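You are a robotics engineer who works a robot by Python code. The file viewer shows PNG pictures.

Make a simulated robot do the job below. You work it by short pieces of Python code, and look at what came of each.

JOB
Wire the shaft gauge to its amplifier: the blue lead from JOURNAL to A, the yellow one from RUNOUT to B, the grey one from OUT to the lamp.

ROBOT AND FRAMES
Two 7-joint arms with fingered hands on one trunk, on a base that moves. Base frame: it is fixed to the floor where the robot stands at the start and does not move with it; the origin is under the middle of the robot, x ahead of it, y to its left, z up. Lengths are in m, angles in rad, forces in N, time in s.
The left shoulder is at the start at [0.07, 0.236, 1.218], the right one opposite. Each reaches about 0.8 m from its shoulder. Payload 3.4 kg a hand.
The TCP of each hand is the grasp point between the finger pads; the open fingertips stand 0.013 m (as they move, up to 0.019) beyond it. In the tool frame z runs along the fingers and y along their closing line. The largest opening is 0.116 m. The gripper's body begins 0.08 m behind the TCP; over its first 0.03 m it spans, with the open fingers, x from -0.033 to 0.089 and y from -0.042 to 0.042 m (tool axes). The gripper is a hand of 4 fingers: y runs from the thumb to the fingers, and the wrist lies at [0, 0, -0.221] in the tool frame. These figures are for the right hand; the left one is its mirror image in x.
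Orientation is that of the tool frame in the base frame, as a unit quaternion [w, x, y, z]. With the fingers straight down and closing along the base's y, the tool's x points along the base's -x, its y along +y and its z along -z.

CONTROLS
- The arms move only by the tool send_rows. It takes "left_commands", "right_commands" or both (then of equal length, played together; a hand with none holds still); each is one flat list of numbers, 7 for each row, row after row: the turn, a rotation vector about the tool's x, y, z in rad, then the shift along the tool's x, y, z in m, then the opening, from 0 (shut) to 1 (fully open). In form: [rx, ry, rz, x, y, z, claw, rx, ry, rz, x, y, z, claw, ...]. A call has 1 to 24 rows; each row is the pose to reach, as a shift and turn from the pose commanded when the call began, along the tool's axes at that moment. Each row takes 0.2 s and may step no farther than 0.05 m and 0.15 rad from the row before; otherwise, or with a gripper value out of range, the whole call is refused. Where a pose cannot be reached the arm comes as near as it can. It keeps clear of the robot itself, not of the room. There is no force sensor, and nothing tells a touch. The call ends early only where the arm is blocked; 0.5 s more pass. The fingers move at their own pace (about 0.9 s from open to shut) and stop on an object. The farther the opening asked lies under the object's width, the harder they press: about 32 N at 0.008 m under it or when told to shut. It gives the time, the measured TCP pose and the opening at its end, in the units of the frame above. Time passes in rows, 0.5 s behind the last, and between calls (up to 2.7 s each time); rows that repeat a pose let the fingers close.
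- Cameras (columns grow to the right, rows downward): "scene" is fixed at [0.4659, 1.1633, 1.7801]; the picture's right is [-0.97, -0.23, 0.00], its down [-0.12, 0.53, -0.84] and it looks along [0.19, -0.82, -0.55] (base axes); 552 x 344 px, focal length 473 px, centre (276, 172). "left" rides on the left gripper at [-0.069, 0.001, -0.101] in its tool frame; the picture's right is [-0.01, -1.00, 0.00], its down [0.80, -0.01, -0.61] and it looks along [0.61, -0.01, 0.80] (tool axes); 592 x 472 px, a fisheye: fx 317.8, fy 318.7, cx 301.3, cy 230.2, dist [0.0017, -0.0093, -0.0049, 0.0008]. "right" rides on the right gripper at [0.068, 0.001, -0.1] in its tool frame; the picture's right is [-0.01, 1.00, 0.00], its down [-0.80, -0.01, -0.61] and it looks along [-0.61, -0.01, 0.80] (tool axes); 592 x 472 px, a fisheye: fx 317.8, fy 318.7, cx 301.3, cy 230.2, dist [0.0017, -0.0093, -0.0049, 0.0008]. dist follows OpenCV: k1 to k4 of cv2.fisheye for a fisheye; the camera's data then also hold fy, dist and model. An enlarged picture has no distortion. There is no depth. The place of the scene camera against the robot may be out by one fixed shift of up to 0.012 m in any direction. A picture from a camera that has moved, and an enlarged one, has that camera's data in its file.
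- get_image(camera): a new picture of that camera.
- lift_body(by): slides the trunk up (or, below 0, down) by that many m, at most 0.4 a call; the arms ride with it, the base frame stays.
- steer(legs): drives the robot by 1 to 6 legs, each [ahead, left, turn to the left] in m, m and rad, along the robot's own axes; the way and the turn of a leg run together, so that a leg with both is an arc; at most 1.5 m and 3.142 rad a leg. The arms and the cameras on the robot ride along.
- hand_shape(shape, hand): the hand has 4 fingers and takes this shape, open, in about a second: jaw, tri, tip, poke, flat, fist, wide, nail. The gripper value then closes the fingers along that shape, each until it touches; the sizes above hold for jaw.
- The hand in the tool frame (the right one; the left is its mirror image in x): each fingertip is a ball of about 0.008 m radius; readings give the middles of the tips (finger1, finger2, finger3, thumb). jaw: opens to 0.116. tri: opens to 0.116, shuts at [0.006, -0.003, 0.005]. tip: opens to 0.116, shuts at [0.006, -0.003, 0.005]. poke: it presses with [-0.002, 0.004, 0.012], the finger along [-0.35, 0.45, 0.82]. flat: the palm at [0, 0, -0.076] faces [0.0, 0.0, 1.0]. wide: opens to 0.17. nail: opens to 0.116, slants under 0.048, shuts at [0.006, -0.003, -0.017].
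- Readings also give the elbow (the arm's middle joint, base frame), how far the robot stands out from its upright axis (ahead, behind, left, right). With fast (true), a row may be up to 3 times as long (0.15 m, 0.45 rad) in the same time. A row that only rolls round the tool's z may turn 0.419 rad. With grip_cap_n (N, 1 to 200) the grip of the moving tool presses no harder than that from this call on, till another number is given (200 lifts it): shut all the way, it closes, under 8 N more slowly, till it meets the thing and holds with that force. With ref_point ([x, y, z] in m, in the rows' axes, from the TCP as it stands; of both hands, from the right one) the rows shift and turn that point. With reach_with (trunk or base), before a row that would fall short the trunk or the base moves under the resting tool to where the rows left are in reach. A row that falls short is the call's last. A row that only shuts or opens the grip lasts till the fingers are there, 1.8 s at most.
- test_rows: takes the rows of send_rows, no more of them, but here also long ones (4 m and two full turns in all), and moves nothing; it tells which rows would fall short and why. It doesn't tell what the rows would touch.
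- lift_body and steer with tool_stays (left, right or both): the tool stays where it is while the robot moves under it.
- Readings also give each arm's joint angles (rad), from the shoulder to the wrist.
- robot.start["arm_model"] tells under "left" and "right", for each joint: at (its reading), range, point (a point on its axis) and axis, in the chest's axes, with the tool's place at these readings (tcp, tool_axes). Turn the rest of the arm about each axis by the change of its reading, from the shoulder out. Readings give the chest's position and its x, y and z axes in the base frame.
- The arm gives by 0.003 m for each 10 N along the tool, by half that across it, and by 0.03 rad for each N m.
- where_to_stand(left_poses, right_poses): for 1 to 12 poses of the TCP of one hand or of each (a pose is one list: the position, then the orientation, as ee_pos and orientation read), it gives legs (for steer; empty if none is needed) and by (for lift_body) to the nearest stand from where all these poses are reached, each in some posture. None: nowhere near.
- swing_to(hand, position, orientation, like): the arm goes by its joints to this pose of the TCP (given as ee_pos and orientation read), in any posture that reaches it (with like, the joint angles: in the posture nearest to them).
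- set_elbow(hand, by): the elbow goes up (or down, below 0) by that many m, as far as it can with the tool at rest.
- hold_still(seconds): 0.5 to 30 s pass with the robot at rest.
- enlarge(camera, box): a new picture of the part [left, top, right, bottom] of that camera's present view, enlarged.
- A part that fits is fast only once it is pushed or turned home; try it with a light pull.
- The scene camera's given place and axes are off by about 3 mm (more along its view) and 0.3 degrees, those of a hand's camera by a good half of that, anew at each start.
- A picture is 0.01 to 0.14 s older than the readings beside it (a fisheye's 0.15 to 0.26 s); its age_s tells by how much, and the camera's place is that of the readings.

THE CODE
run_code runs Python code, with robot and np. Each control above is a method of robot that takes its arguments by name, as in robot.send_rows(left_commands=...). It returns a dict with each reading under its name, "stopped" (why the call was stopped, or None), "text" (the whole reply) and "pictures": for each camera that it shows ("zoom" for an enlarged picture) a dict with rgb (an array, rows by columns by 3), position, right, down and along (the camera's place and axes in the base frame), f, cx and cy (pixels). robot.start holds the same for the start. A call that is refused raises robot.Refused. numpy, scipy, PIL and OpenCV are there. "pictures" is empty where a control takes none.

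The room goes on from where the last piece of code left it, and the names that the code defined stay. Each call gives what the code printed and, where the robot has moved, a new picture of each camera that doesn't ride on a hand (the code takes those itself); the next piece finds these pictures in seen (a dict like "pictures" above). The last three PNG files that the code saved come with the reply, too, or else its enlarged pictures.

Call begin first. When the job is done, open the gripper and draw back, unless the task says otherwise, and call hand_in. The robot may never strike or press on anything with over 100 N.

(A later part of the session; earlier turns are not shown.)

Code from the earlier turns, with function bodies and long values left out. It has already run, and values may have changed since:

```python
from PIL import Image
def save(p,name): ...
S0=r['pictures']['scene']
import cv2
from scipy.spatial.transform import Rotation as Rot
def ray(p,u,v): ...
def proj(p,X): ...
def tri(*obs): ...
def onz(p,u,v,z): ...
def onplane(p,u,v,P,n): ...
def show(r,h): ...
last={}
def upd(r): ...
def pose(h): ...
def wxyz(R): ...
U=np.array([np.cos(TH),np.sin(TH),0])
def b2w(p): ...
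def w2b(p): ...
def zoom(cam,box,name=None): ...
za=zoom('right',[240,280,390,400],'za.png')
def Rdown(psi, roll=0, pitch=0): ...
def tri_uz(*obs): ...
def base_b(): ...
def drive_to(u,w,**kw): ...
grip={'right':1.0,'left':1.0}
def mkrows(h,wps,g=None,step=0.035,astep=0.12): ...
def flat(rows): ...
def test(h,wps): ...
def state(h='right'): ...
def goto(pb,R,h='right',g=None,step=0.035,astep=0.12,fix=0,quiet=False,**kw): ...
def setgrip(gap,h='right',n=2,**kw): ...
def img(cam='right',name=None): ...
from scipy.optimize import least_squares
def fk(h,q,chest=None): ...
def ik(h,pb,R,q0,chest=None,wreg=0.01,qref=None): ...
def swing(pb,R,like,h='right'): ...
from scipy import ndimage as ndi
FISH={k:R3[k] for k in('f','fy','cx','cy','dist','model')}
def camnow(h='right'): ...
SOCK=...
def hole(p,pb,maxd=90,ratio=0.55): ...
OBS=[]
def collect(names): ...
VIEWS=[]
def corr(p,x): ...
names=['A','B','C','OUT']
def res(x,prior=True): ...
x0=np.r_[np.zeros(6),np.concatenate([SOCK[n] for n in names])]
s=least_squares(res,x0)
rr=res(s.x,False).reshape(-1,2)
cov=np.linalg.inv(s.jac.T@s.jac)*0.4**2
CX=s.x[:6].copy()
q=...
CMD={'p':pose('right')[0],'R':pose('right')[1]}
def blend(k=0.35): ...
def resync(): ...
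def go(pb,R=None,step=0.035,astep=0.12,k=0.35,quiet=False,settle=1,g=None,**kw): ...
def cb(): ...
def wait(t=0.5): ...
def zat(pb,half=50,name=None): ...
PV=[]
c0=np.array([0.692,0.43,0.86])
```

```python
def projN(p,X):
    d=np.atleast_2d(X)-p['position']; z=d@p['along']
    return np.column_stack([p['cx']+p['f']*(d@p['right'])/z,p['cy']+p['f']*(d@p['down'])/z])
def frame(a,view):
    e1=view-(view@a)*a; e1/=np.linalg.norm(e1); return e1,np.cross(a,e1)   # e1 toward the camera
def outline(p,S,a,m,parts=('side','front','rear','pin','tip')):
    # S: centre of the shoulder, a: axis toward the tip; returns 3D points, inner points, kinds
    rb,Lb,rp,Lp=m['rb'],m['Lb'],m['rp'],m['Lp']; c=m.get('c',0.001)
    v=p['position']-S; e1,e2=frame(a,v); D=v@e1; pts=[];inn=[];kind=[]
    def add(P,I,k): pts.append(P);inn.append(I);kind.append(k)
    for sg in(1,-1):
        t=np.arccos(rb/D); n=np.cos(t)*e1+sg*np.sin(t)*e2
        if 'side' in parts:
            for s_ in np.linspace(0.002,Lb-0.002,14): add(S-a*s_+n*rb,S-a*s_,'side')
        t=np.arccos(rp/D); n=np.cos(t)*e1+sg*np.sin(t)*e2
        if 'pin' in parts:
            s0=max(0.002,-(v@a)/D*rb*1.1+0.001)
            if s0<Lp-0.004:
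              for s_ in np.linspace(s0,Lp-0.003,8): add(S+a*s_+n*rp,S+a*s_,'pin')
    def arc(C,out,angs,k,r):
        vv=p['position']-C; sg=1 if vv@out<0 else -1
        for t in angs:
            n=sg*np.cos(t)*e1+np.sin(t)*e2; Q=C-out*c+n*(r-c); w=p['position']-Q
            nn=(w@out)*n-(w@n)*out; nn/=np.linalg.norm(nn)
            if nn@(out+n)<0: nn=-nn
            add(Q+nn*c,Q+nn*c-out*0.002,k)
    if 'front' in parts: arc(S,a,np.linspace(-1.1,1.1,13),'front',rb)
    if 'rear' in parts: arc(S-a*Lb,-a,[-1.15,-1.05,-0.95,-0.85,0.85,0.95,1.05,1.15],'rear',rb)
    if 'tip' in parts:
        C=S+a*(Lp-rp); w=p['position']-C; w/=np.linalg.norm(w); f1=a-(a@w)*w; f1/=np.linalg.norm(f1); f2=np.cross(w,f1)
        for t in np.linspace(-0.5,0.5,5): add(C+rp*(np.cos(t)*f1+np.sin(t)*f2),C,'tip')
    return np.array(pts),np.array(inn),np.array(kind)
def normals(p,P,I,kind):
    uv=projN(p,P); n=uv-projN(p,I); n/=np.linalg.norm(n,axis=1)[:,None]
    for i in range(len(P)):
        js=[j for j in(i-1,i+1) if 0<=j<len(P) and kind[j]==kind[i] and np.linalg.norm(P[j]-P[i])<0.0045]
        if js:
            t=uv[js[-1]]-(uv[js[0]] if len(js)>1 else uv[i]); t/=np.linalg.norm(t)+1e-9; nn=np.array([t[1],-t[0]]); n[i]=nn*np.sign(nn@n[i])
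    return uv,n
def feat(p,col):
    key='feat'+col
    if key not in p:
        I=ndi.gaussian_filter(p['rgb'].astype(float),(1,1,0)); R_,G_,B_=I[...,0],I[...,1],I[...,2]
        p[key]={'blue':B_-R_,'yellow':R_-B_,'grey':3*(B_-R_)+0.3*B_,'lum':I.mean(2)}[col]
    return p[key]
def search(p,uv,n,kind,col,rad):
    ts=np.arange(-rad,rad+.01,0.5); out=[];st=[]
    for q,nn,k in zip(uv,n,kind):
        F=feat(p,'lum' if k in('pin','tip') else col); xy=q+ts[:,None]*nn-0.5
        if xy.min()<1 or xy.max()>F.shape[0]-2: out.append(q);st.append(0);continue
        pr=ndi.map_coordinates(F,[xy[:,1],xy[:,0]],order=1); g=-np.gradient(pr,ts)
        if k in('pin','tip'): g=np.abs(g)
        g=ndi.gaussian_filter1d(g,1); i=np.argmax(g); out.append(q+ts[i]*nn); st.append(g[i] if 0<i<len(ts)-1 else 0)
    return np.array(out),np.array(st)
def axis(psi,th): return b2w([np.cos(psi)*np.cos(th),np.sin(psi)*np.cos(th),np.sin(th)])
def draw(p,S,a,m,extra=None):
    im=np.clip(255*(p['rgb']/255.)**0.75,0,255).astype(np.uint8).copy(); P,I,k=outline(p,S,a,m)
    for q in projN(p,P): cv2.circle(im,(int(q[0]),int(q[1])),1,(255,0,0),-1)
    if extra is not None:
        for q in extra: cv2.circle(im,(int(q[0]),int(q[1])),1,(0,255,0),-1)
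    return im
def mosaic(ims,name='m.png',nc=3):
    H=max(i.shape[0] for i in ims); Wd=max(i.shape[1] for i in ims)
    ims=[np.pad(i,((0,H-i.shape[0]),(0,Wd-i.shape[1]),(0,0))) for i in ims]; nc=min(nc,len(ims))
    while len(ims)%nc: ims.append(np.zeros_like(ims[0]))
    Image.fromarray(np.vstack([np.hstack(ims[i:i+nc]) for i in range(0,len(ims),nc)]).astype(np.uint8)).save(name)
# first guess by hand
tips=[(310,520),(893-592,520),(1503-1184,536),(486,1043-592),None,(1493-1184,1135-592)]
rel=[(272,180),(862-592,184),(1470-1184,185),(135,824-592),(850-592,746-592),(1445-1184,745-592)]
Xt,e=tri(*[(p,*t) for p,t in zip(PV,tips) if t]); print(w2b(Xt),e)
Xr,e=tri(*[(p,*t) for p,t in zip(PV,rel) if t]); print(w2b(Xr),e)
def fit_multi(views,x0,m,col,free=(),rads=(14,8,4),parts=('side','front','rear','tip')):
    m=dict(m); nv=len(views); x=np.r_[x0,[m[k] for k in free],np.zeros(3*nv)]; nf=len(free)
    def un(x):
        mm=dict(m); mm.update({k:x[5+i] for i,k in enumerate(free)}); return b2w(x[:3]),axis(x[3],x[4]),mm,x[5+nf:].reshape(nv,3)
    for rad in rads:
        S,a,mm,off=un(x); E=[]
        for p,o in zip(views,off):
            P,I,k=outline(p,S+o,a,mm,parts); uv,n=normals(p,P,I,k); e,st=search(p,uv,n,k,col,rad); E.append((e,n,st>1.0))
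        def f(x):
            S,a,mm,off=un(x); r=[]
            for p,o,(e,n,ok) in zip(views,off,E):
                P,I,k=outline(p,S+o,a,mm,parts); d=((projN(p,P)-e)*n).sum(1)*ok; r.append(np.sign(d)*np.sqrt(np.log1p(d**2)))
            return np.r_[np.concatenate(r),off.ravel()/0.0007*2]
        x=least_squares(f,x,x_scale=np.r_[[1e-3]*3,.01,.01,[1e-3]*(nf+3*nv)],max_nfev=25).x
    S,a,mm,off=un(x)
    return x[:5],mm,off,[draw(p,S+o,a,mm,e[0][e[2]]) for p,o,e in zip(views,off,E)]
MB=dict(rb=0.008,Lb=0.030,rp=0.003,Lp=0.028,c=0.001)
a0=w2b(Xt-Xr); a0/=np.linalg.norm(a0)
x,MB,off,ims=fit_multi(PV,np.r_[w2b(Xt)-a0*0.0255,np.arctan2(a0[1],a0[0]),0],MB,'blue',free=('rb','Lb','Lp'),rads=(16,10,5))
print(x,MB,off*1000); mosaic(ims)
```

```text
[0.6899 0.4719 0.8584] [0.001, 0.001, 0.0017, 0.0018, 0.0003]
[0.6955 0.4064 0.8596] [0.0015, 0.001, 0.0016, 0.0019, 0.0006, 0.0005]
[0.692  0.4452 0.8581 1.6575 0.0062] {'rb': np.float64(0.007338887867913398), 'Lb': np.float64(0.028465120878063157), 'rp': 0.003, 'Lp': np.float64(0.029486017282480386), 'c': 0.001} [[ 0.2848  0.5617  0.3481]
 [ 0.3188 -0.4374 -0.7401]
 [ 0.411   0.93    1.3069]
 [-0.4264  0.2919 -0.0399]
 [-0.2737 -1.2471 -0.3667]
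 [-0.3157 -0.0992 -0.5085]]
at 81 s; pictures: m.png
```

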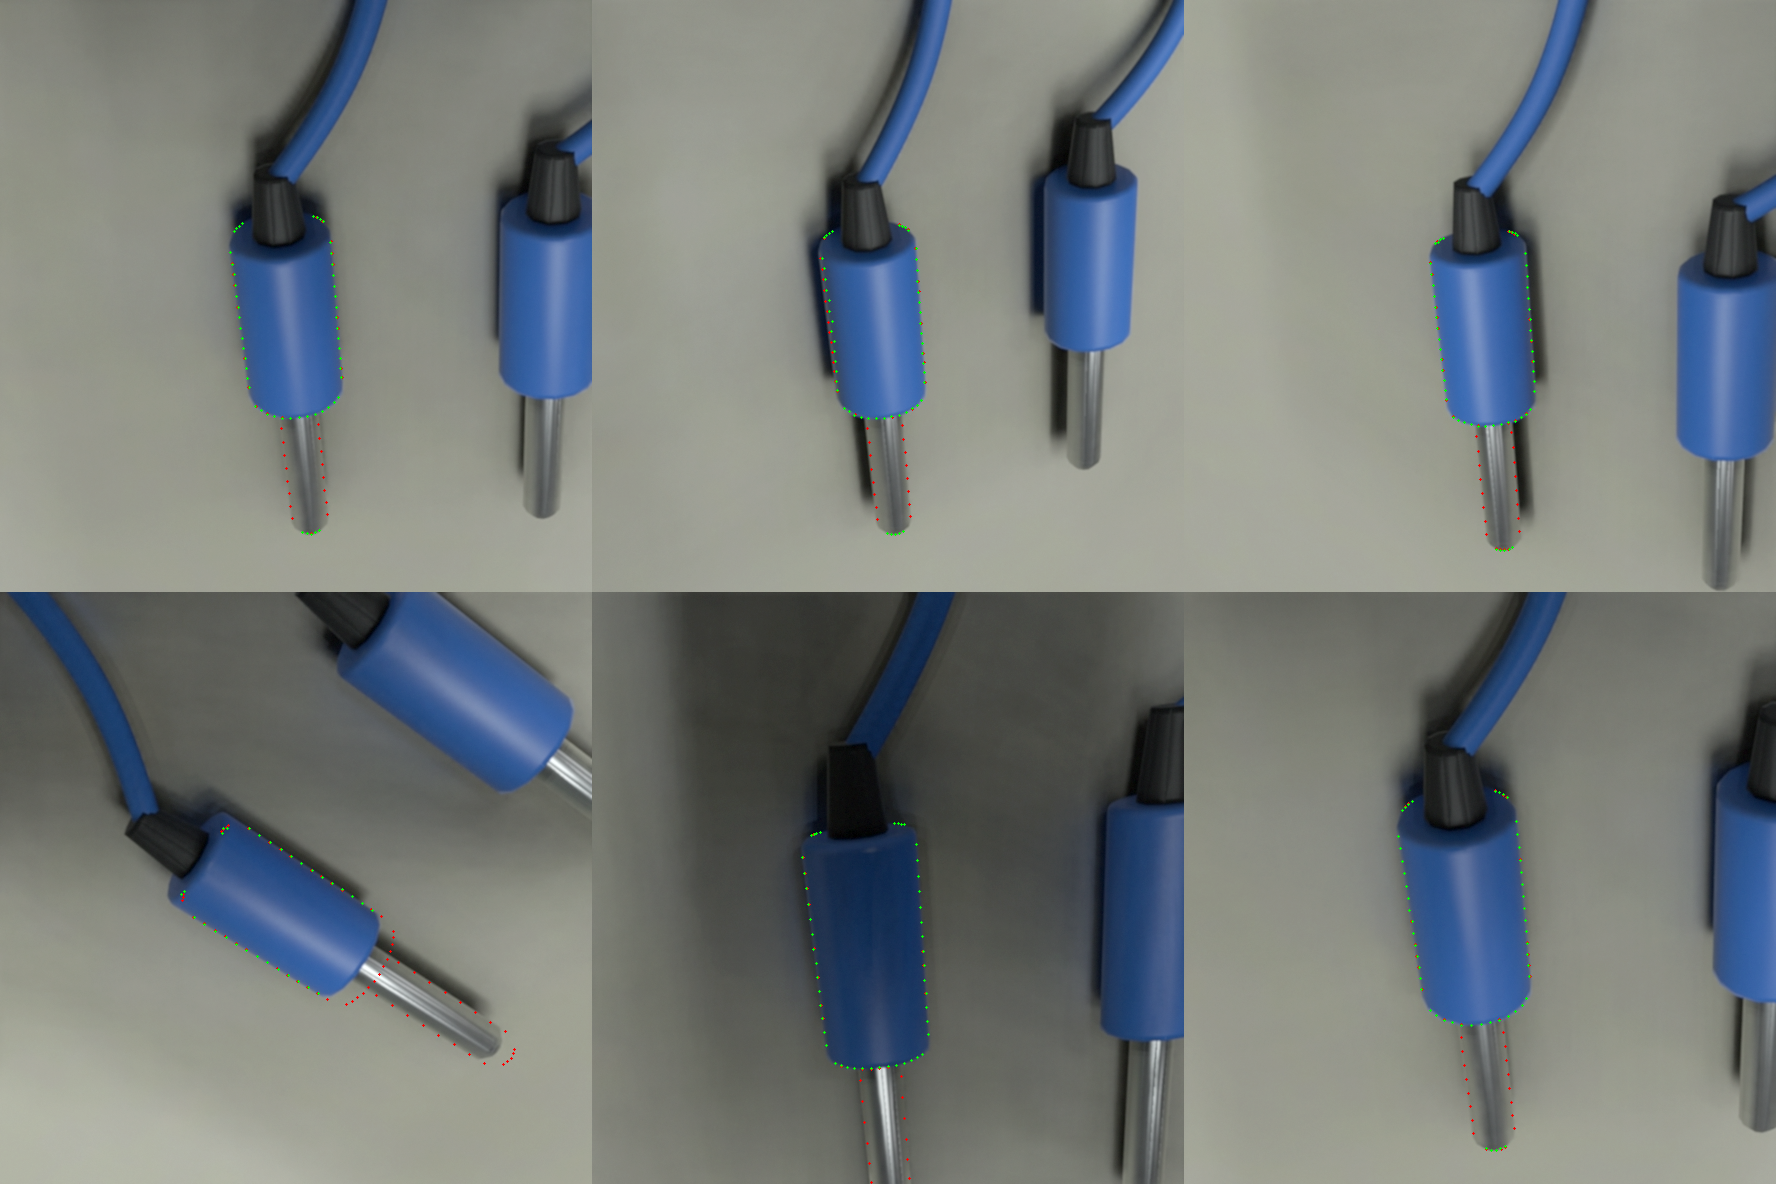

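```python
x_,MB2,off,ims=fit_multi(PV,x,MB,'blue',free=('rb','Lb','Lp'),rads=(22,14,8,4))
print(x_,MB2,off*1000)
Ts=[]
for o in OBS:
    p=o[1]; P,R=p['tool']; M=R.as_matrix(); Ts.append((M.T@(p['position']-P),M.T@np.column_stack([p['right'],p['down'],p['along']])))
for p in PV:
    P,R=p['tool']; M=R.as_matrix(); w=p['raw']; Ts+= [(M.T@(w['position']-P),M.T@np.column_stack([w['right'],w['down'],w['along']]))]*3
MNT=dict(t=np.mean([t[0] for t in Ts],0),R=Rot.from_matrix([t[1] for t in Ts]).mean().as_matrix()); print(MNT)
def intool(p):
    q=dict(p); q.update(position=MNT['t'],right=MNT['R'][:,0],down=MNT['R'][:,1],along=MNT['R'][:,2]); return corr(q,CX)
print(intool(PV[0])['position'])
setgrip(0.026,n=4); wait()
p=zoom('right',[221,130,381,290]); pt=intool(p); im=p['rgb'].copy()
for t in last['right_fingertips']:
    t=np.array([np.sign(t[0])*0.019,np.sign(t[1])*0.021,0.005]); uv=projN(pt,t)[0]; rr=0.008*pt['f']/((t-pt['position'])@pt['along'])
    cv2.circle(im,(int(uv[0]),int(uv[1])),int(rr),(255,0,0),1)
mosaic([im,img()['rgb'],zoom('scene',[225,180,305,255])['rgb']])
```

```text
[0.6921 0.4443 0.8587 1.6572 0.0032] {'rb': np.float64(0.007311676266205236), 'Lb': np.float64(0.028321168321814055), 'rp': 0.003, 'Lp': np.float64(0.029500012213986952), 'c': 0.001} [[ 0.3475  0.8308  0.4814]
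 [ 0.6943 -0.1852 -0.653 ]
 [ 0.2447  1.3886  1.3834]
 [-0.9659 -1.559  -0.5395]
 [-0.0885 -0.6694 -0.2128]
 [-0.2335  0.1939 -0.46  ]]
{'t': array([ 0.0678, -0.0012, -0.1011]), 'R': array([[-0.0089, -0.7949, -0.6066],
       [ 1.    , -0.0071, -0.0053],
       [-0.    , -0.6067,  0.795 ]])}
[ 0.0658 -0.0046 -0.0985]
open 0.0253 [[0.0189, 0.0207, 0.0049], [-0.0186, 0.0205, 0.0045], [-0.0191, -0.021, 0.0058], [0.0188, -0.0204, 0.0058]]
at 83 s; pictures: scene, m.png
```

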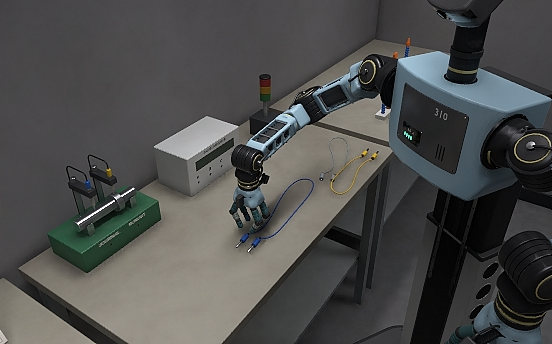

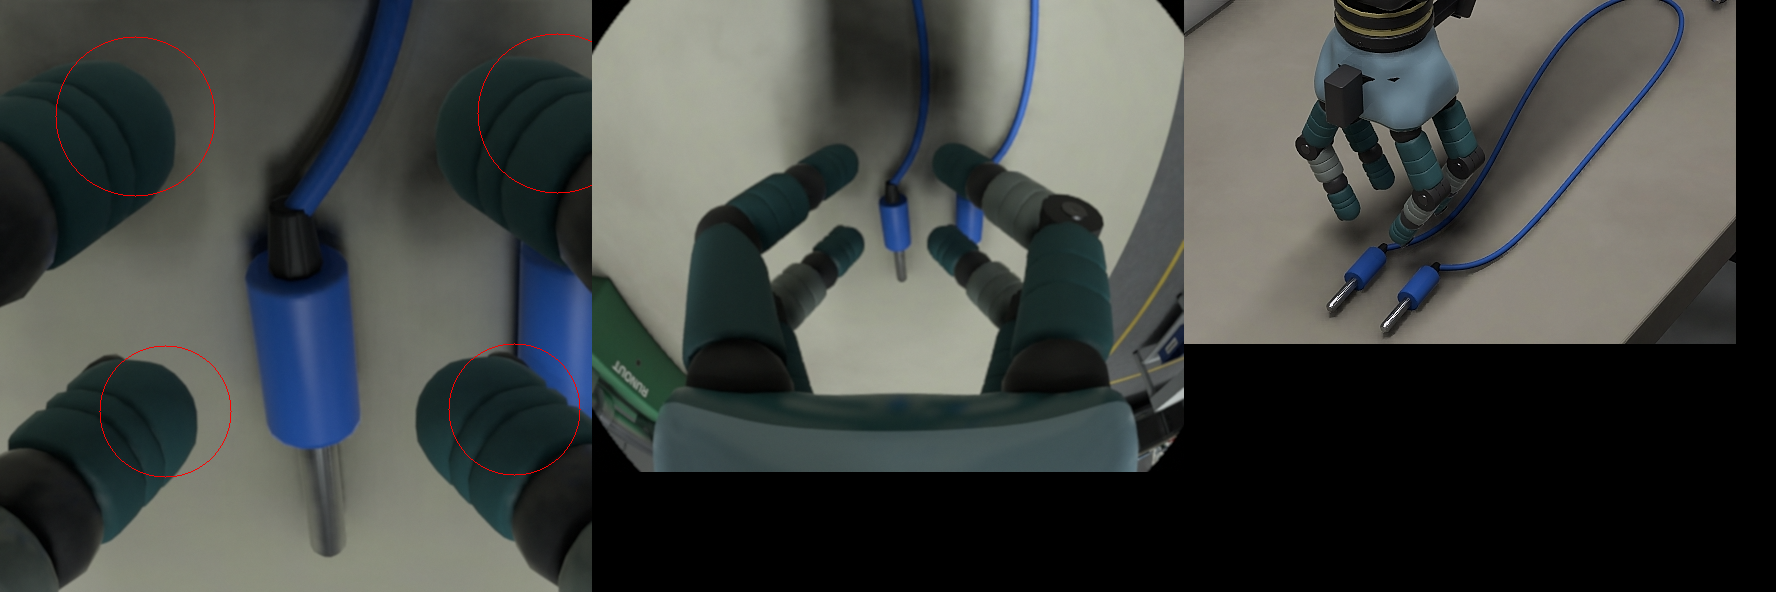

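```python
FP=p
# per-view plug shoulder/tip positions in each (old-corrected) camera frame
S_=b2w(x_[:3]); a_=axis(x_[3],x_[4]); PO=[]
def fit_one(p,S,a,m,col,rads=(12,6,3),parts=('side','front','rear','tip'),mask=None,prior=None):
    ab=w2b(a); x=np.r_[w2b(S),np.arctan2(ab[1],ab[0]),np.arcsin(ab[2])]; x0=x.copy()
    for rad in rads:
        P,I,k=outline(p,b2w(x[:3]),axis(x[3],x[4]),m,parts); uv,n=normals(p,P,I,k); e,st=search(p,uv,n,k,col,rad); ok=st>0.6
        if mask is not None: ok&=mask(P,k,uv)
        def f(x):
            P,I,k=outline(p,b2w(x[:3]),axis(x[3],x[4]),m,parts); d=((projN(p,P)-e)*n).sum(1)*ok
            return np.r_[np.sign(d)*np.sqrt(np.log1p(d**2)),(x-x0)/(np.array([.01,.01,.01,.3,.3]) if prior is None else prior)]
        s=least_squares(f,x,x_scale=[1e-3]*3+[.01,.01],max_nfev=30); x=s.x
    return x,draw(p,b2w(x[:3]),axis(x[3],x[4]),m,e[ok]),float(np.sqrt((s.fun[:-5]**2).sum()/max(1,ok.sum())))
for pv,o in zip(PV,off):
    xx,im,e=fit_one(pv,S_+o,a_,MB2,'blue'); print(xx,round(e,2))
    C=b2w(xx[:3])-axis(xx[3],xx[4])*0.014; uv=projN(pv,C)[0]; raw=dict(pv); raw.update(pv['raw']); PO.append((raw,uv))
nv=len(VIEWS)
def res2(x):
    c=x[:6]; out=[]; offs=x[21:].reshape(-1,6)
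    def cam(p,o):
        q=corr(p,c+np.r_[0,0,0,o[3:]]); q['position']=q['position']+o[:3]; return q
    for n,p,u,v,ax,vi in OBS:
        S=b2w(x[6+3*names.index(n):9+3*names.index(n)]); out+=list((proj(cam(p,offs[vi]),S)-[u,v])/1.0)
    for j,(p,uv) in enumerate(PO): out+=list((proj(cam(p,offs[nv+j]),b2w(x[18:21]))-uv)/1.0)
    out+=list((offs/np.r_[[.0007]*3,[.001]*3]).ravel())
    q=dict(FP); q.update(position=MNT['t'],right=MNT['R'][:,0],down=MNT['R'][:,1],along=MNT['R'][:,2]); q=corr(q,c)
    out+=[(proj(q,[0.019,0,0.005])[0]-306)/4,(proj(q,[-0.019,0,0.005])[0]-306.5)/4,(proj(q,[-0.019,0,0.005])[1]-418)/10]
    out+=list(c[:3]/0.002)+list(c[3:]/0.003)
    return np.array(out)
x0=np.r_[CX,np.concatenate([SOCK[n] for n in names]),x_[:3],np.zeros(6*(nv+6))]
s2=least_squares(res2,x0,x_scale=1e-3); print(s2.x[:6],s2.cost*2,len(s2.fun)-len(x0)); print(s2.x[6:21].reshape(5,3)); print(s2.x[21:].reshape(-1,6)*1000); print(s2.fun[-9:])
print(np.sqrt(np.diag(np.linalg.inv(s2.jac.T@s2.jac)))[:21]*1000)
```

```text
[0.6921 0.4454 0.8589 1.6573 0.0066] 0.34
[0.6927 0.4446 0.8577 1.6546 0.0039] 0.52
[0.6916 0.4454 0.8606 1.6559 0.0025] 0.28
[0.6916 0.4423 0.8585 1.6561 0.0045] 0.37
[0.6922 0.4435 0.8593 1.6591 0.042 ] 0.36
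[ 0.6918  0.4445  0.8582  1.6549 -0.0003] 0.29
[ 0.0007 -0.      0.0025  0.0014 -0.0021  0.0015] 30.2211234582611 66
[[0.9627 0.3169 0.8901]
 [0.9622 0.2567 0.89  ]
 [0.9617 0.1963 0.89  ]
 [0.9611 0.1258 0.8899]
 [0.6898 0.4302 0.8588]]
[[ 0.0671  0.3613 -0.0949  0.0537  0.0465 -0.8059]
 [-0.0387 -0.2676 -0.1718  0.0368 -0.0566  0.2407]
 [ 0.6409 -0.2994  0.5353 -0.3371 -0.206  -0.1373]
 [-0.4632  0.2203 -0.5559  0.3986  0.0242  0.1574]
 [-1.0907 -0.0999 -0.7243  0.4942 -0.3231  0.1624]
 [ 0.492  -0.1815 -0.0162 -0.0572  0.1812  0.6784]
 [ 0.0602 -0.0944  0.7955 -0.3521 -0.0305  0.0395]
 [-0.1069  0.2848  0.2917 -0.0627  0.1546  0.0401]
 [ 0.9463  0.0958  0.6465 -0.5429 -0.2553  0.0735]
 [-0.5071 -0.0196 -0.7059  0.3361 -0.1777 -0.3034]
 [-0.1757 -0.4195 -0.3033  0.2154  0.0066 -0.0007]
 [-0.5544  0.1273  0.1947  0.0358  0.2441  0.0364]
 [-0.0265 -0.6157 -0.2734  0.277  -0.0301 -0.0071]
 [-0.1661 -0.2827 -0.1502  0.1093 -0.0774 -0.0193]
 [ 0.4839  0.9716  0.2713 -0.355  -0.0301 -0.012 ]
 [ 0.4389  0.219   0.2609 -0.1514 -0.1117 -0.0013]]
[ 0.6074  0.8755 -0.5073  0.3271 -0.0127  1.2638  0.4645 -0.6876  0.5125]
[0.4051 0.6615 1.0345 1.7553 2.1873 2.5425 0.8443 0.5613 0.9576 0.7406 0.4509 0.9046 0.7053 0.469  0.9037 0.7804 0.5951 0.9895 0.4378 0.7452 1.0957]
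at 83 s; pictures: none, as the robot has not moved
```

```python
CX=s2.x[:6].copy()
for i,n in enumerate(names): SOCK[n]=s2.x[6+3*i:9+3*i].copy()
MB=dict(MB2); ZT=0.8514
print('amp top',w2b(onplane(za,300,318,b2w(SOCK['B']),U)) if za['f']<1200 else '')
CT=intool(FP); CT={k:CT[k] for k in('position','right','down','along')}
def camcmd(p=None):
    M=CMD['R'].as_matrix(); q=dict(FISH) if p is None else dict(p)
    q.update(position=CMD['p']+M@CT['position'],right=M@CT['right'],down=M@CT['down'],along=M@CT['along']); return q
def zc(pb,half=50):
    u,v=proj(camcmd(),b2w(pb)); u=np.clip(u,half,592-half); v=np.clip(v,half,472-half)
    p=zoom('right',[u-half,v-half,u+half,v+half]); raw=corr(p,CX); q=camcmd(p); q['meas']={k:raw[k] for k in('position','right','down','along')}; q['cmd']=(CMD['p'].copy(),CMD['R']); return q
def totool(X): return CMD['R'].inv().apply(X-CMD['p'])
def tipsdraw(p,im,gap):
    for sx in(1,-1):
        for sy in(1,-1):
            t=CMD['p']+CMD['R'].apply([sx*0.019,sy*(gap/2+0.008),0.005]); uv=projN(p,t)[0]
            cv2.circle(im,(int(uv[0]),int(uv[1])),int(0.008*p['f']/((t-p['position'])@p['along'])),(255,255,0),1)
    return im
def grasp_pose(x,back=0.0195):
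    a=np.array([np.cos(x[3]),np.sin(x[3]),0]); return x[:3]-a*(back+0.019)
xp=np.array([0.6886,0.4441,0.8588,1.657,0])
G=grasp_pose(xp); setgrip(0.021,n=3)
go([G[0],G[1],0.880],Rdown(xp[3])); wait()
p=zc(xp[:3]-[0,0.012,0],half=70)
xp,im,e=fit_one(p,b2w(xp[:3]),axis(xp[3],0),MB,'blue'); print(xp,e,'tool',totool(b2w(xp[:3])))
mosaic([tipsdraw(p,im,0.021),zoom('scene',[225,200,285,255])['rgb']])
```

```text
amp top [0.9622 0.2345 1.0012]
open 0.0234 [[0.0195, 0.0184, 0.0044], [-0.0189, 0.0177, 0.0045], [-0.0192, -0.018, 0.0036], [0.0196, -0.0185, 0.0044]]
at [0.693  0.4062 0.8803] err mm [1.1 0.5 0.3] rot [ 0.003 -0.002  0.001] open 0.0233
[0.6886 0.443  0.8608 1.6532 0.0553] 0.28789558801046855 tool [-0.0373  0.0005  0.0194]
at 86 s; pictures: scene, m.png
```

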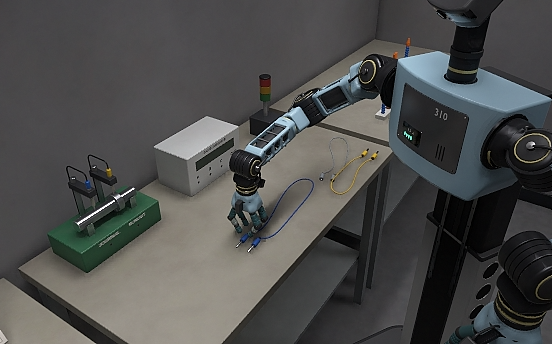

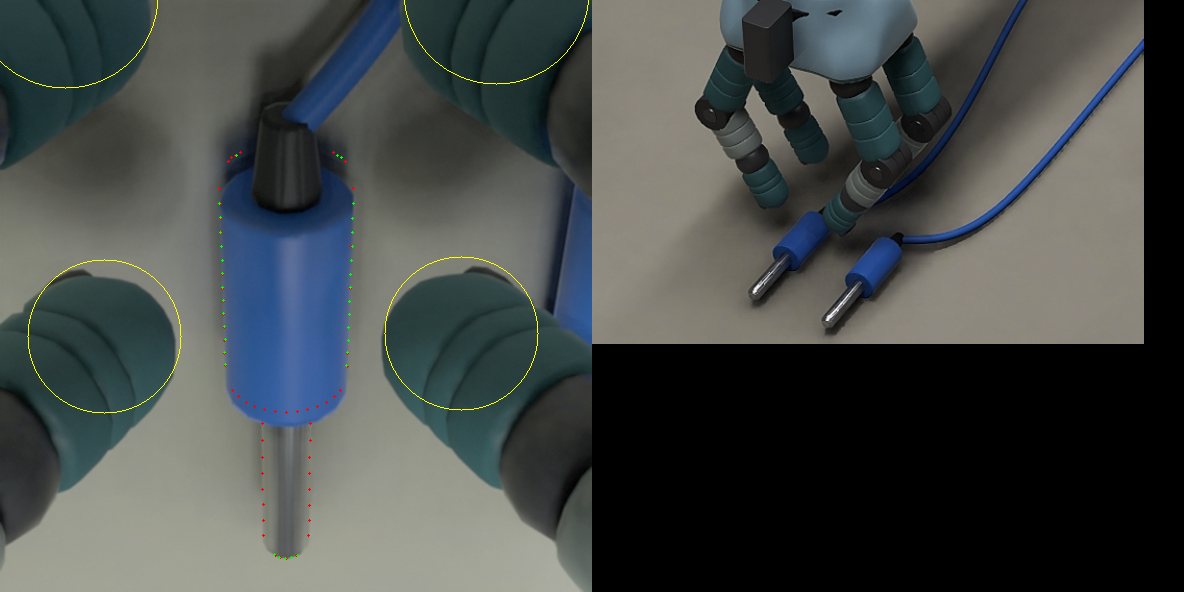

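```python
xp,im,e=fit_one(p,b2w([0.6886,0.4441,0.8588]),axis(1.657,0),MB,'blue',rads=(24,12,6,3)); print(xp,e,'tool',totool(b2w(xp[:3])))
zs=zoom('scene',[215,160,295,250])
tcp=np.array([0.3587,0.4441,1.0358])
for n,uv in dict(boxTR=(1329,748),boxBR=(1322,792),boxBL=(1298,790),tipL=(1191,950),tipR=(1250,958),palmBR=(1285,820)).items():
    yy=0.4441+(0.066 if 'tip' in n else 0.01 if 'box' in n else 0.04)
    print(n,onplane(S0,uv[0]/3,uv[1]/3,[0,yy,0],np.array([0,1.,0]))-tcp)
mosaic([im,cv2.resize(zs['rgb'],None,fx=2,fy=2,interpolation=cv2.INTER_CUBIC)])
```

```text
[ 0.6884  0.4454  0.8603  1.6537 -0.0035] 0.32412048756148404 tool [-0.0396  0.0005  0.0199]
boxTR [-0.0456  0.01    0.1467]
boxBR [-0.0481  0.01    0.1102]
boxBL [-0.0338  0.01    0.1088]
tipL [0.018  0.066  0.0089]
tipR [-0.0187  0.066   0.0111]
palmBR [-0.0246  0.04    0.1097]
at 86 s; pictures: none, as the robot has not moved
```

```python
XP=xp.copy()
zamp=zoom('scene',[185,140,245,200])
go([0.70,0.41,0.93],Rdown(1.657)); go([0.76,0.42,0.95],Rdown(0.75)); wait()
c=proj(S0,CMD['p']+[0,0,0.08]); zs=zoom('scene',[c[0]-60,c[1]-40,c[0]+60,c[1]+40]); HS=(CMD['p'].copy(),CMD['R'])
mosaic([cv2.resize(zs['rgb'],None,fx=3,fy=3,interpolation=cv2.INTER_CUBIC)],'m1.png'); save(zamp,'m2.png')
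for n in names: print(n,proj(zamp,b2w(SOCK[n])))
```

```text
at [0.7003 0.4084 0.9303] err mm [ 0.3 -1.6  0.3] rot [ 0.003 -0.002  0.001] open 0.0232
at [0.7619 0.4196 0.9493] err mm [ 1.9 -0.4 -0.7] rot [ 0.004  0.    -0.005] open 0.0232
A [174.2416 256.5091]
B [242.4592 208.7187]
C [307.2727 163.3015]
OUT [378.8264 113.0959]
at 90 s; pictures: scene, m1.png, m2.png
```

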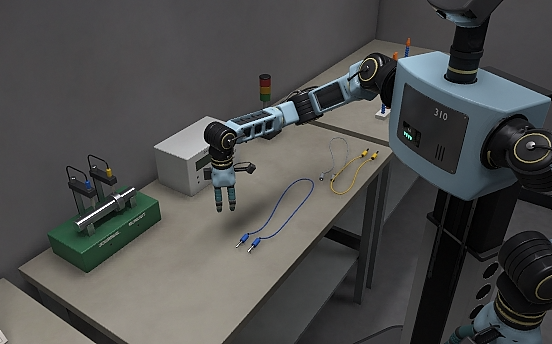

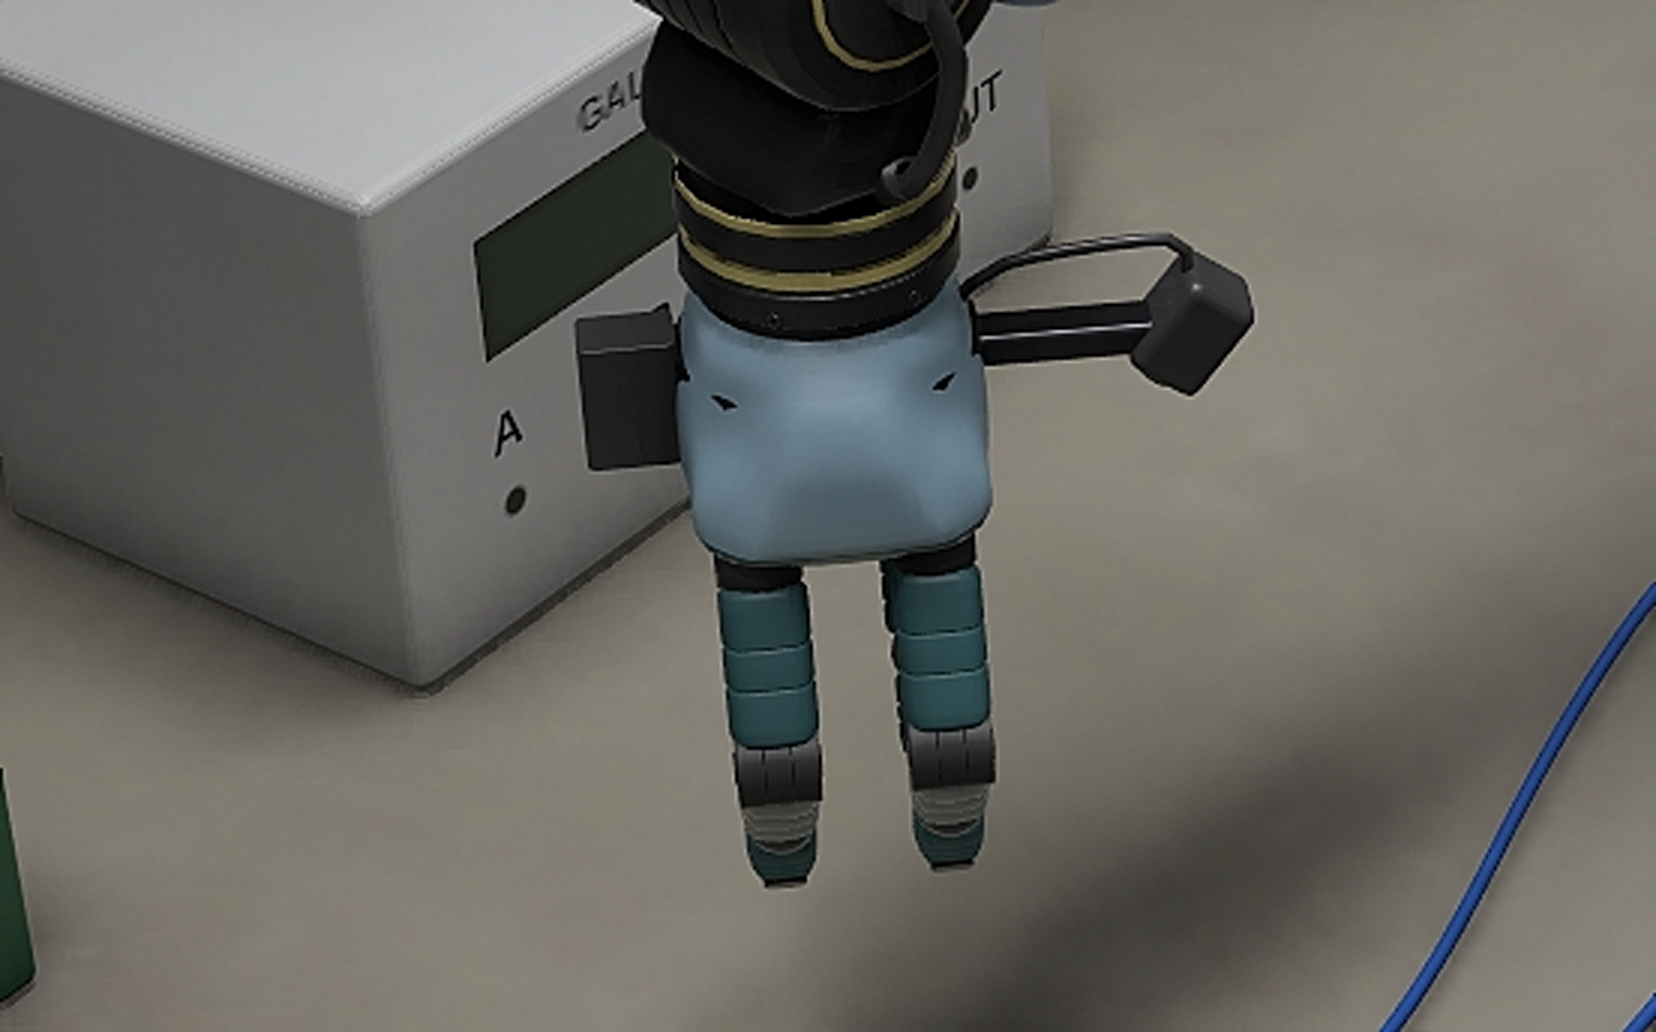

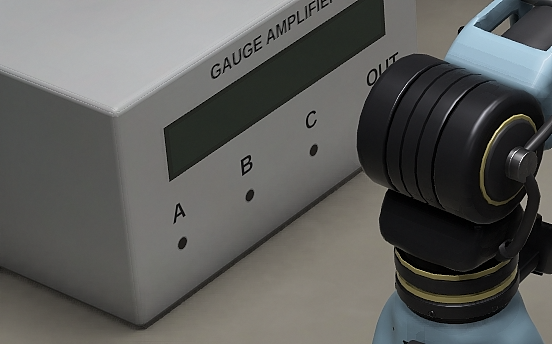

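```python
def tl(uv,y):
    P,R=HS; X=onplane(zs,uv[0]/3,uv[1]/3,P+R.apply([0,y,0]),R.apply([0,1.,0])); return R.inv().apply(X-P)
for n,uv,y in [('nailF',(785,886),0.022),('nailR',(952,868),0.022),('boxBF',(591,470),0.009),('boxTF',(580,352),0.009),('palmF',(678,400),0.0),('wristF',(643,100),0),('cam',(1190,330),0)]:
    print(n,tl(uv,y))
d=[]
for n,uv in [('A',(182,243)),('B',(249,196)),('C',(314,150))]:
    o,dd=ray(zamp,*uv); X=b2w(SOCK[n]); e=(X-o)-((X-o)@dd)*dd; d.append(e); print(n,w2b(e))
print('amp top corner',w2b(onplane(zamp,120,113,b2w(SOCK['A'])-d[0],U)+d[0]),'bottom',w2b(onplane(zamp,141,326,b2w(SOCK['A'])-d[0],U)+d[0]))
```

```text
nailF [-0.0162  0.022   0.0029]
nailR [0.0208 0.022  0.0026]
boxBF [-0.0498  0.009  -0.1034]
boxTF [-0.0497  0.009  -0.1333]
palmF [-0.0302 -0.     -0.1133]
wristF [-0.0319 -0.     -0.1878]
cam [ 0.0803 -0.     -0.1194]
A [ 0.0009  0.0066 -0.006 ]
B [ 0.0007  0.0059 -0.006 ]
C [ 0.0008  0.0062 -0.0066]
amp top corner [0.9627 0.3537 0.9972] bottom [0.9627 0.3572 0.8552]
at 90 s; pictures: none, as the robot has not moved
```

```python
def look(x,m,col,half=70,rads=(24,12,6,3),**kw):
    a=axis(x[3],x[4]); p=zc(x[:3]-w2b(a)*0.006,half=half)
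    x,im,e=fit_one(p,b2w(x[:3]),a,m,col,rads=rads,**kw)
    St=totool(b2w(x[:3])); at=CMD['R'].inv().apply(axis(x[3],x[4]))
    print('plug',x,'res',round(e,2),'| tool mm',np.round(St*1000,1),'axis',np.round(at,3))
    return x,im,p
G=grasp_pose(XP)
go([G[0],G[1],0.92],Rdown(XP[3])); go([G[0],G[1],0.878]); wait()
xp,im1,p=look(XP,MB,'blue'); G=grasp_pose(xp)
go([G[0],G[1],0.869],Rdown(xp[3]),step=0.005); wait()
xp,im2,p=look(xp,MB,'blue',rads=(12,6,3))
mosaic([im1,tipsdraw(p,im2,0.021),zoom('scene',[225,200,285,255])['rgb']])
```

```text
at [0.6929 0.4066 0.9191] err mm [ 1.4 -0.4 -0.9] rot [-0.002  0.001  0.001] open 0.0232
at [0.6916 0.4086 0.8792] err mm [-0.   1.6  1.2] rot [-0.     0.002  0.002] open 0.0232
plug [ 0.6891  0.4437  0.8589  1.6541 -0.0018] res 0.33 | tool mm [-36.2  -0.6  19.5] axis [-1.    -0.     0.001]
at [0.6918 0.4052 0.8681] err mm [-0.6 -0.1 -0.9] rot [-0.002  0.001  0.   ] open 0.0232
plug [ 0.6888  0.4452  0.8598  1.6522 -0.0029] res 0.31 | tool mm [-40.   -0.    8.9] axis [-1.    -0.002  0.002]
at 94 s; pictures: scene, m.png
```

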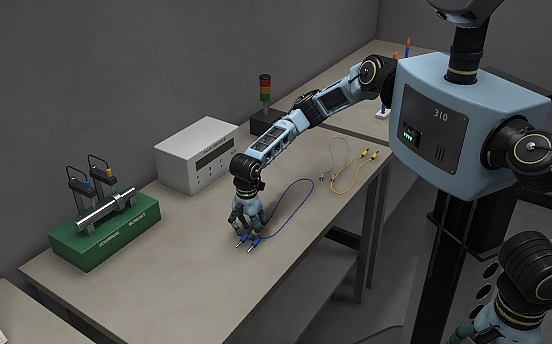

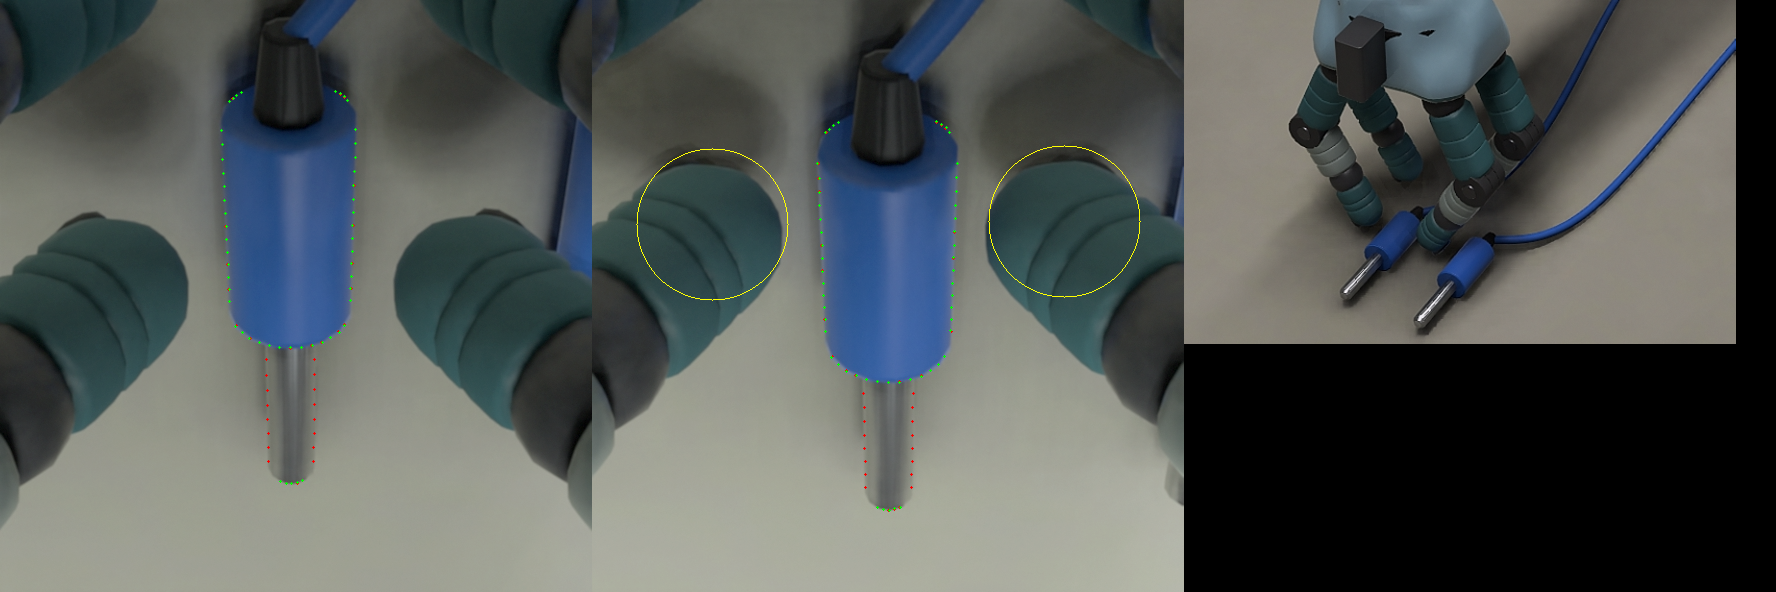

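```python
ims=[]
def dt(d,**kw):
    return go(w2b(CMD['p']+CMD['R'].apply(np.array(d,float))),**kw)
for d in [[-0.001,0,0.0015],[0,0,0.0012],[0,0,0.0012]]:
    dt(d,k=0); wait()
    xp,im,p=look(xp,MB,'blue',rads=(16,6,3)); ims.append(im); print(last['right_fingertips'])
mosaic(ims)
```

```text
at [0.692  0.4071 0.8667] err mm [-0.   0.9 -0.5] rot [-0.001  0.001  0.   ] open 0.0232
plug [ 0.6883  0.4451  0.86    1.666  -0.0048] res 0.25 | tool mm [-39.    0.5   7.2] axis [-1.     0.012  0.004]
[[0.019, 0.0188, 0.0035], [-0.0195, 0.02, 0.0037], [-0.0188, -0.018, 0.0042], [0.0196, -0.0185, 0.0044]]
at [0.6927 0.4071 0.8653] err mm [ 0.7  0.8 -0.7] rot [-0.001  0.001  0.001] open 0.0232
plug [ 0.6871  0.4456  0.8599  1.6742 -0.002 ] res 0.38 | tool mm [-39.6   1.6   6.1] axis [-1.     0.02   0.001]
[[0.019, 0.0188, 0.0035], [-0.0195, 0.02, 0.0037], [-0.0188, -0.018, 0.0042], [0.0196, -0.0185, 0.0044]]
at [0.6925 0.4065 0.8641] err mm [ 0.4  0.2 -0.7] rot [-0.001  0.001  0.   ] open 0.0234
plug [ 0.6866  0.4455  0.8595  1.6725 -0.0014] res 0.41 | tool mm [-39.5   2.1   5.3] axis [-1.     0.018  0.001]
[[0.0186, 0.0176, 0.0047], [-0.0195, 0.02, 0.0037], [-0.0188, -0.018, 0.0042], [0.0196, -0.0185, 0.0044]]
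at 98 s; pictures: scene, m.png
```

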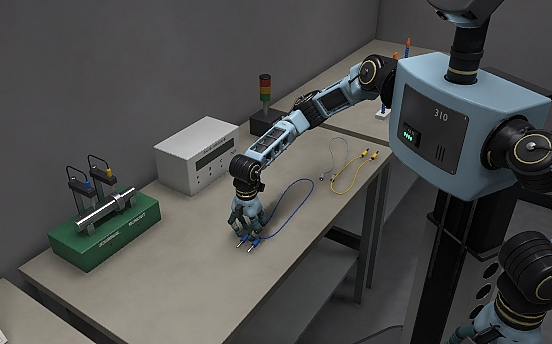

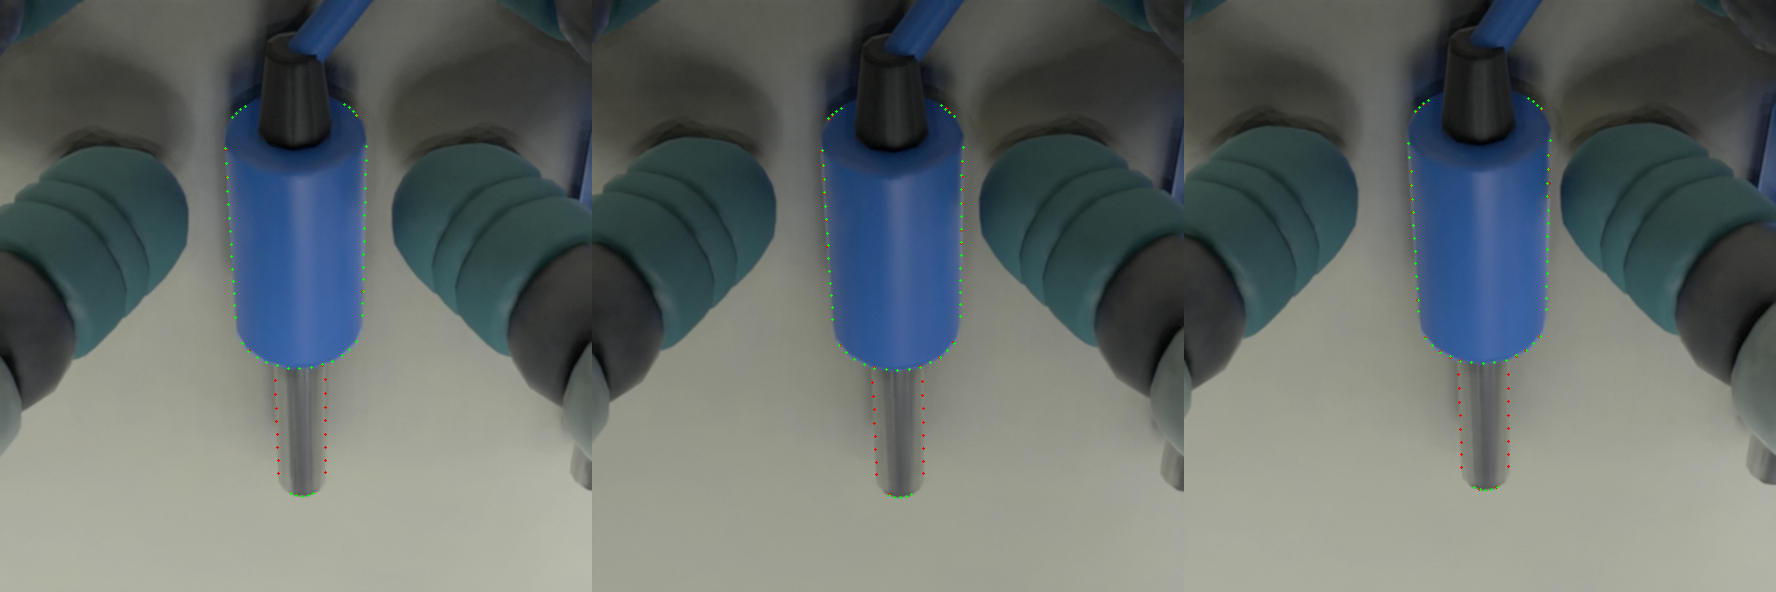

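```python
setgrip(0.006,n=3,grip_cap_n=5); wait()
xp,im1,p=look(xp,MB,'blue',rads=(24,12,6,3))
setgrip(0.006,n=3,grip_cap_n=20); wait()
xp,im2,p=look(xp,MB,'blue',rads=(12,6,3))
mosaic([im1,im2,img()['rgb']])
```

```text
open 0.0083 [[0.0193, 0.0058, 0.0012], [-0.0182, 0.0134, 0.0037], [-0.0191, -0.0131, 0.0049], [0.0186, -0.0085, 0.0034]]
plug [ 0.6862  0.4458  0.8599  1.7853 -0.0042] res 0.27 | tool mm [-39.9   2.5   4.8] axis [-0.991  0.131  0.004]
open 0.0061 [[0.0187, 0.0121, 0.0053], [-0.0191, 0.0142, 0.006], [-0.0193, -0.0131, 0.0058], [0.0186, -0.0117, 0.0049]]
plug [ 0.6869  0.4457  0.8587  1.743  -0.0041] res 0.33 | tool mm [-39.7   1.8   6.1] axis [-0.996  0.089  0.004]
at 102 s; pictures: scene, m.png
```

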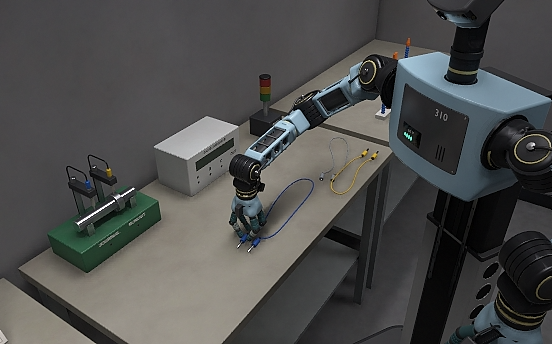

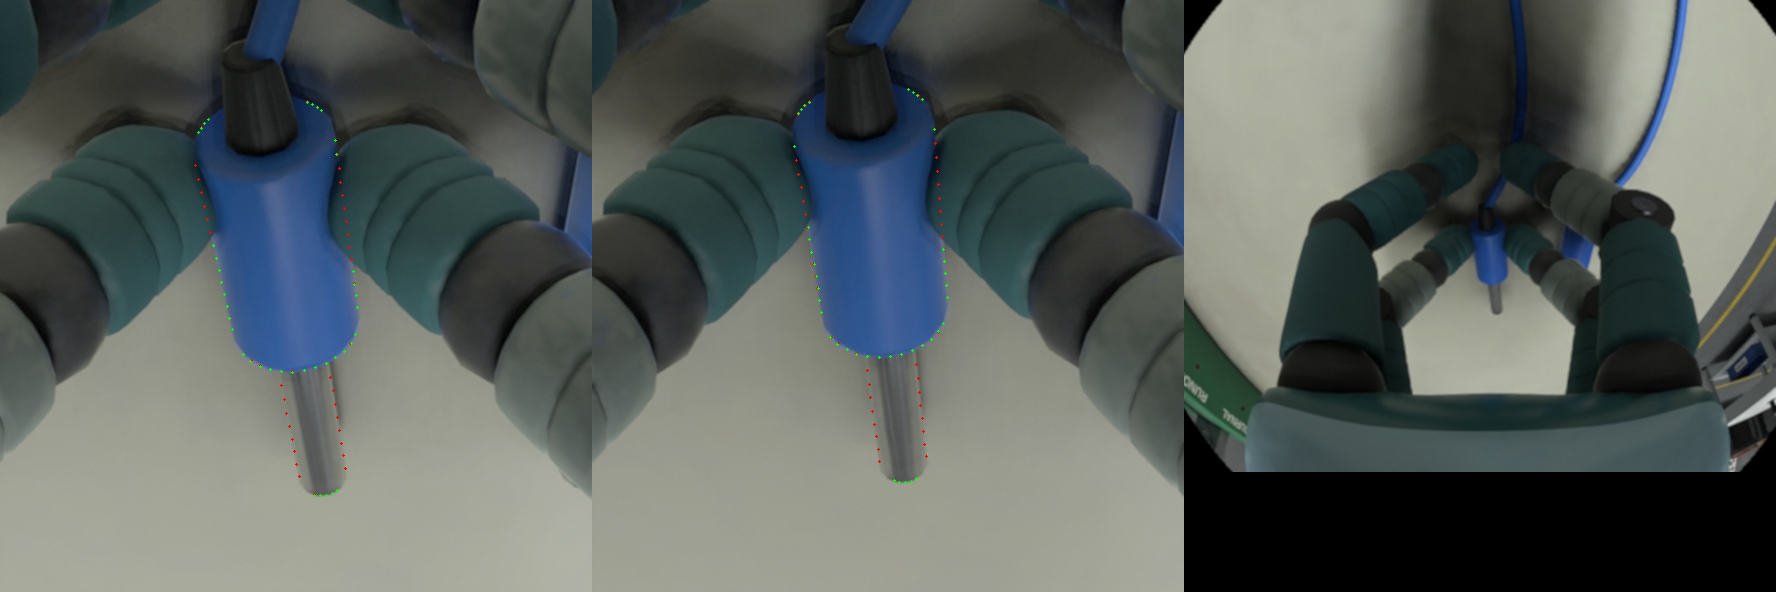

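```python
HELD={}
def sethold(x):
    HELD['S']=totool(b2w(x[:3])); HELD['a']=CMD['R'].inv().apply(axis(x[3],x[4]))
def heldx():
    S=w2b(CMD['p']+CMD['R'].apply(HELD['S'])); a=w2b(CMD['R'].apply(HELD['a'])); return np.r_[S,np.arctan2(a[1],a[0]),np.arcsin(a[2])]
def fingermask(P,k,uv):
    t=np.array([totool(q) for q in P]); return ~((k=='side')&(t[:,0]>-0.031)&(t[:,0]<-0.012))
def lookheld(m,col,rads=(24,12,6,3),half=55):
    x,im,p=look(heldx(),m,col,half=half,rads=rads,mask=fingermask); sethold(x); return x,im,p
sethold(xp)
dt([0,0,-0.012],step=0.004); wait()
x,im1,p=lookheld(MB,'blue')
dt([0,0,-0.04],step=0.008); wait()
x,im2,p=lookheld(MB,'blue'); print(last['right_fingertips'])
mosaic([im1,im2,zoom('scene',[215,180,295,255])['rgb']])
```

```text
at [0.6905 0.4068 0.8762] err mm [-1.5  0.5 -0.6] rot [-0.001  0.001  0.   ] open 0.007
plug [0.6872 0.446  0.8711 1.7334 0.0019] res 0.39 | tool mm [-39.7   1.    5.4] axis [-0.997  0.079 -0.003]
at [0.6925 0.4065 0.9152] err mm [ 0.9 -0.  -1.4] rot [-0.001  0.     0.   ] open 0.0063
plug [0.6874 0.4463 0.9102 1.7257 0.0051] res 0.43 | tool mm [-40.    1.1   5.9] axis [-0.997  0.071 -0.006]
[[0.0187, 0.0121, 0.0053], [-0.0193, 0.0116, 0.005], [-0.0186, -0.012, 0.0056], [0.0186, -0.0117, 0.0049]]
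at 106 s; pictures: scene, m.png
```

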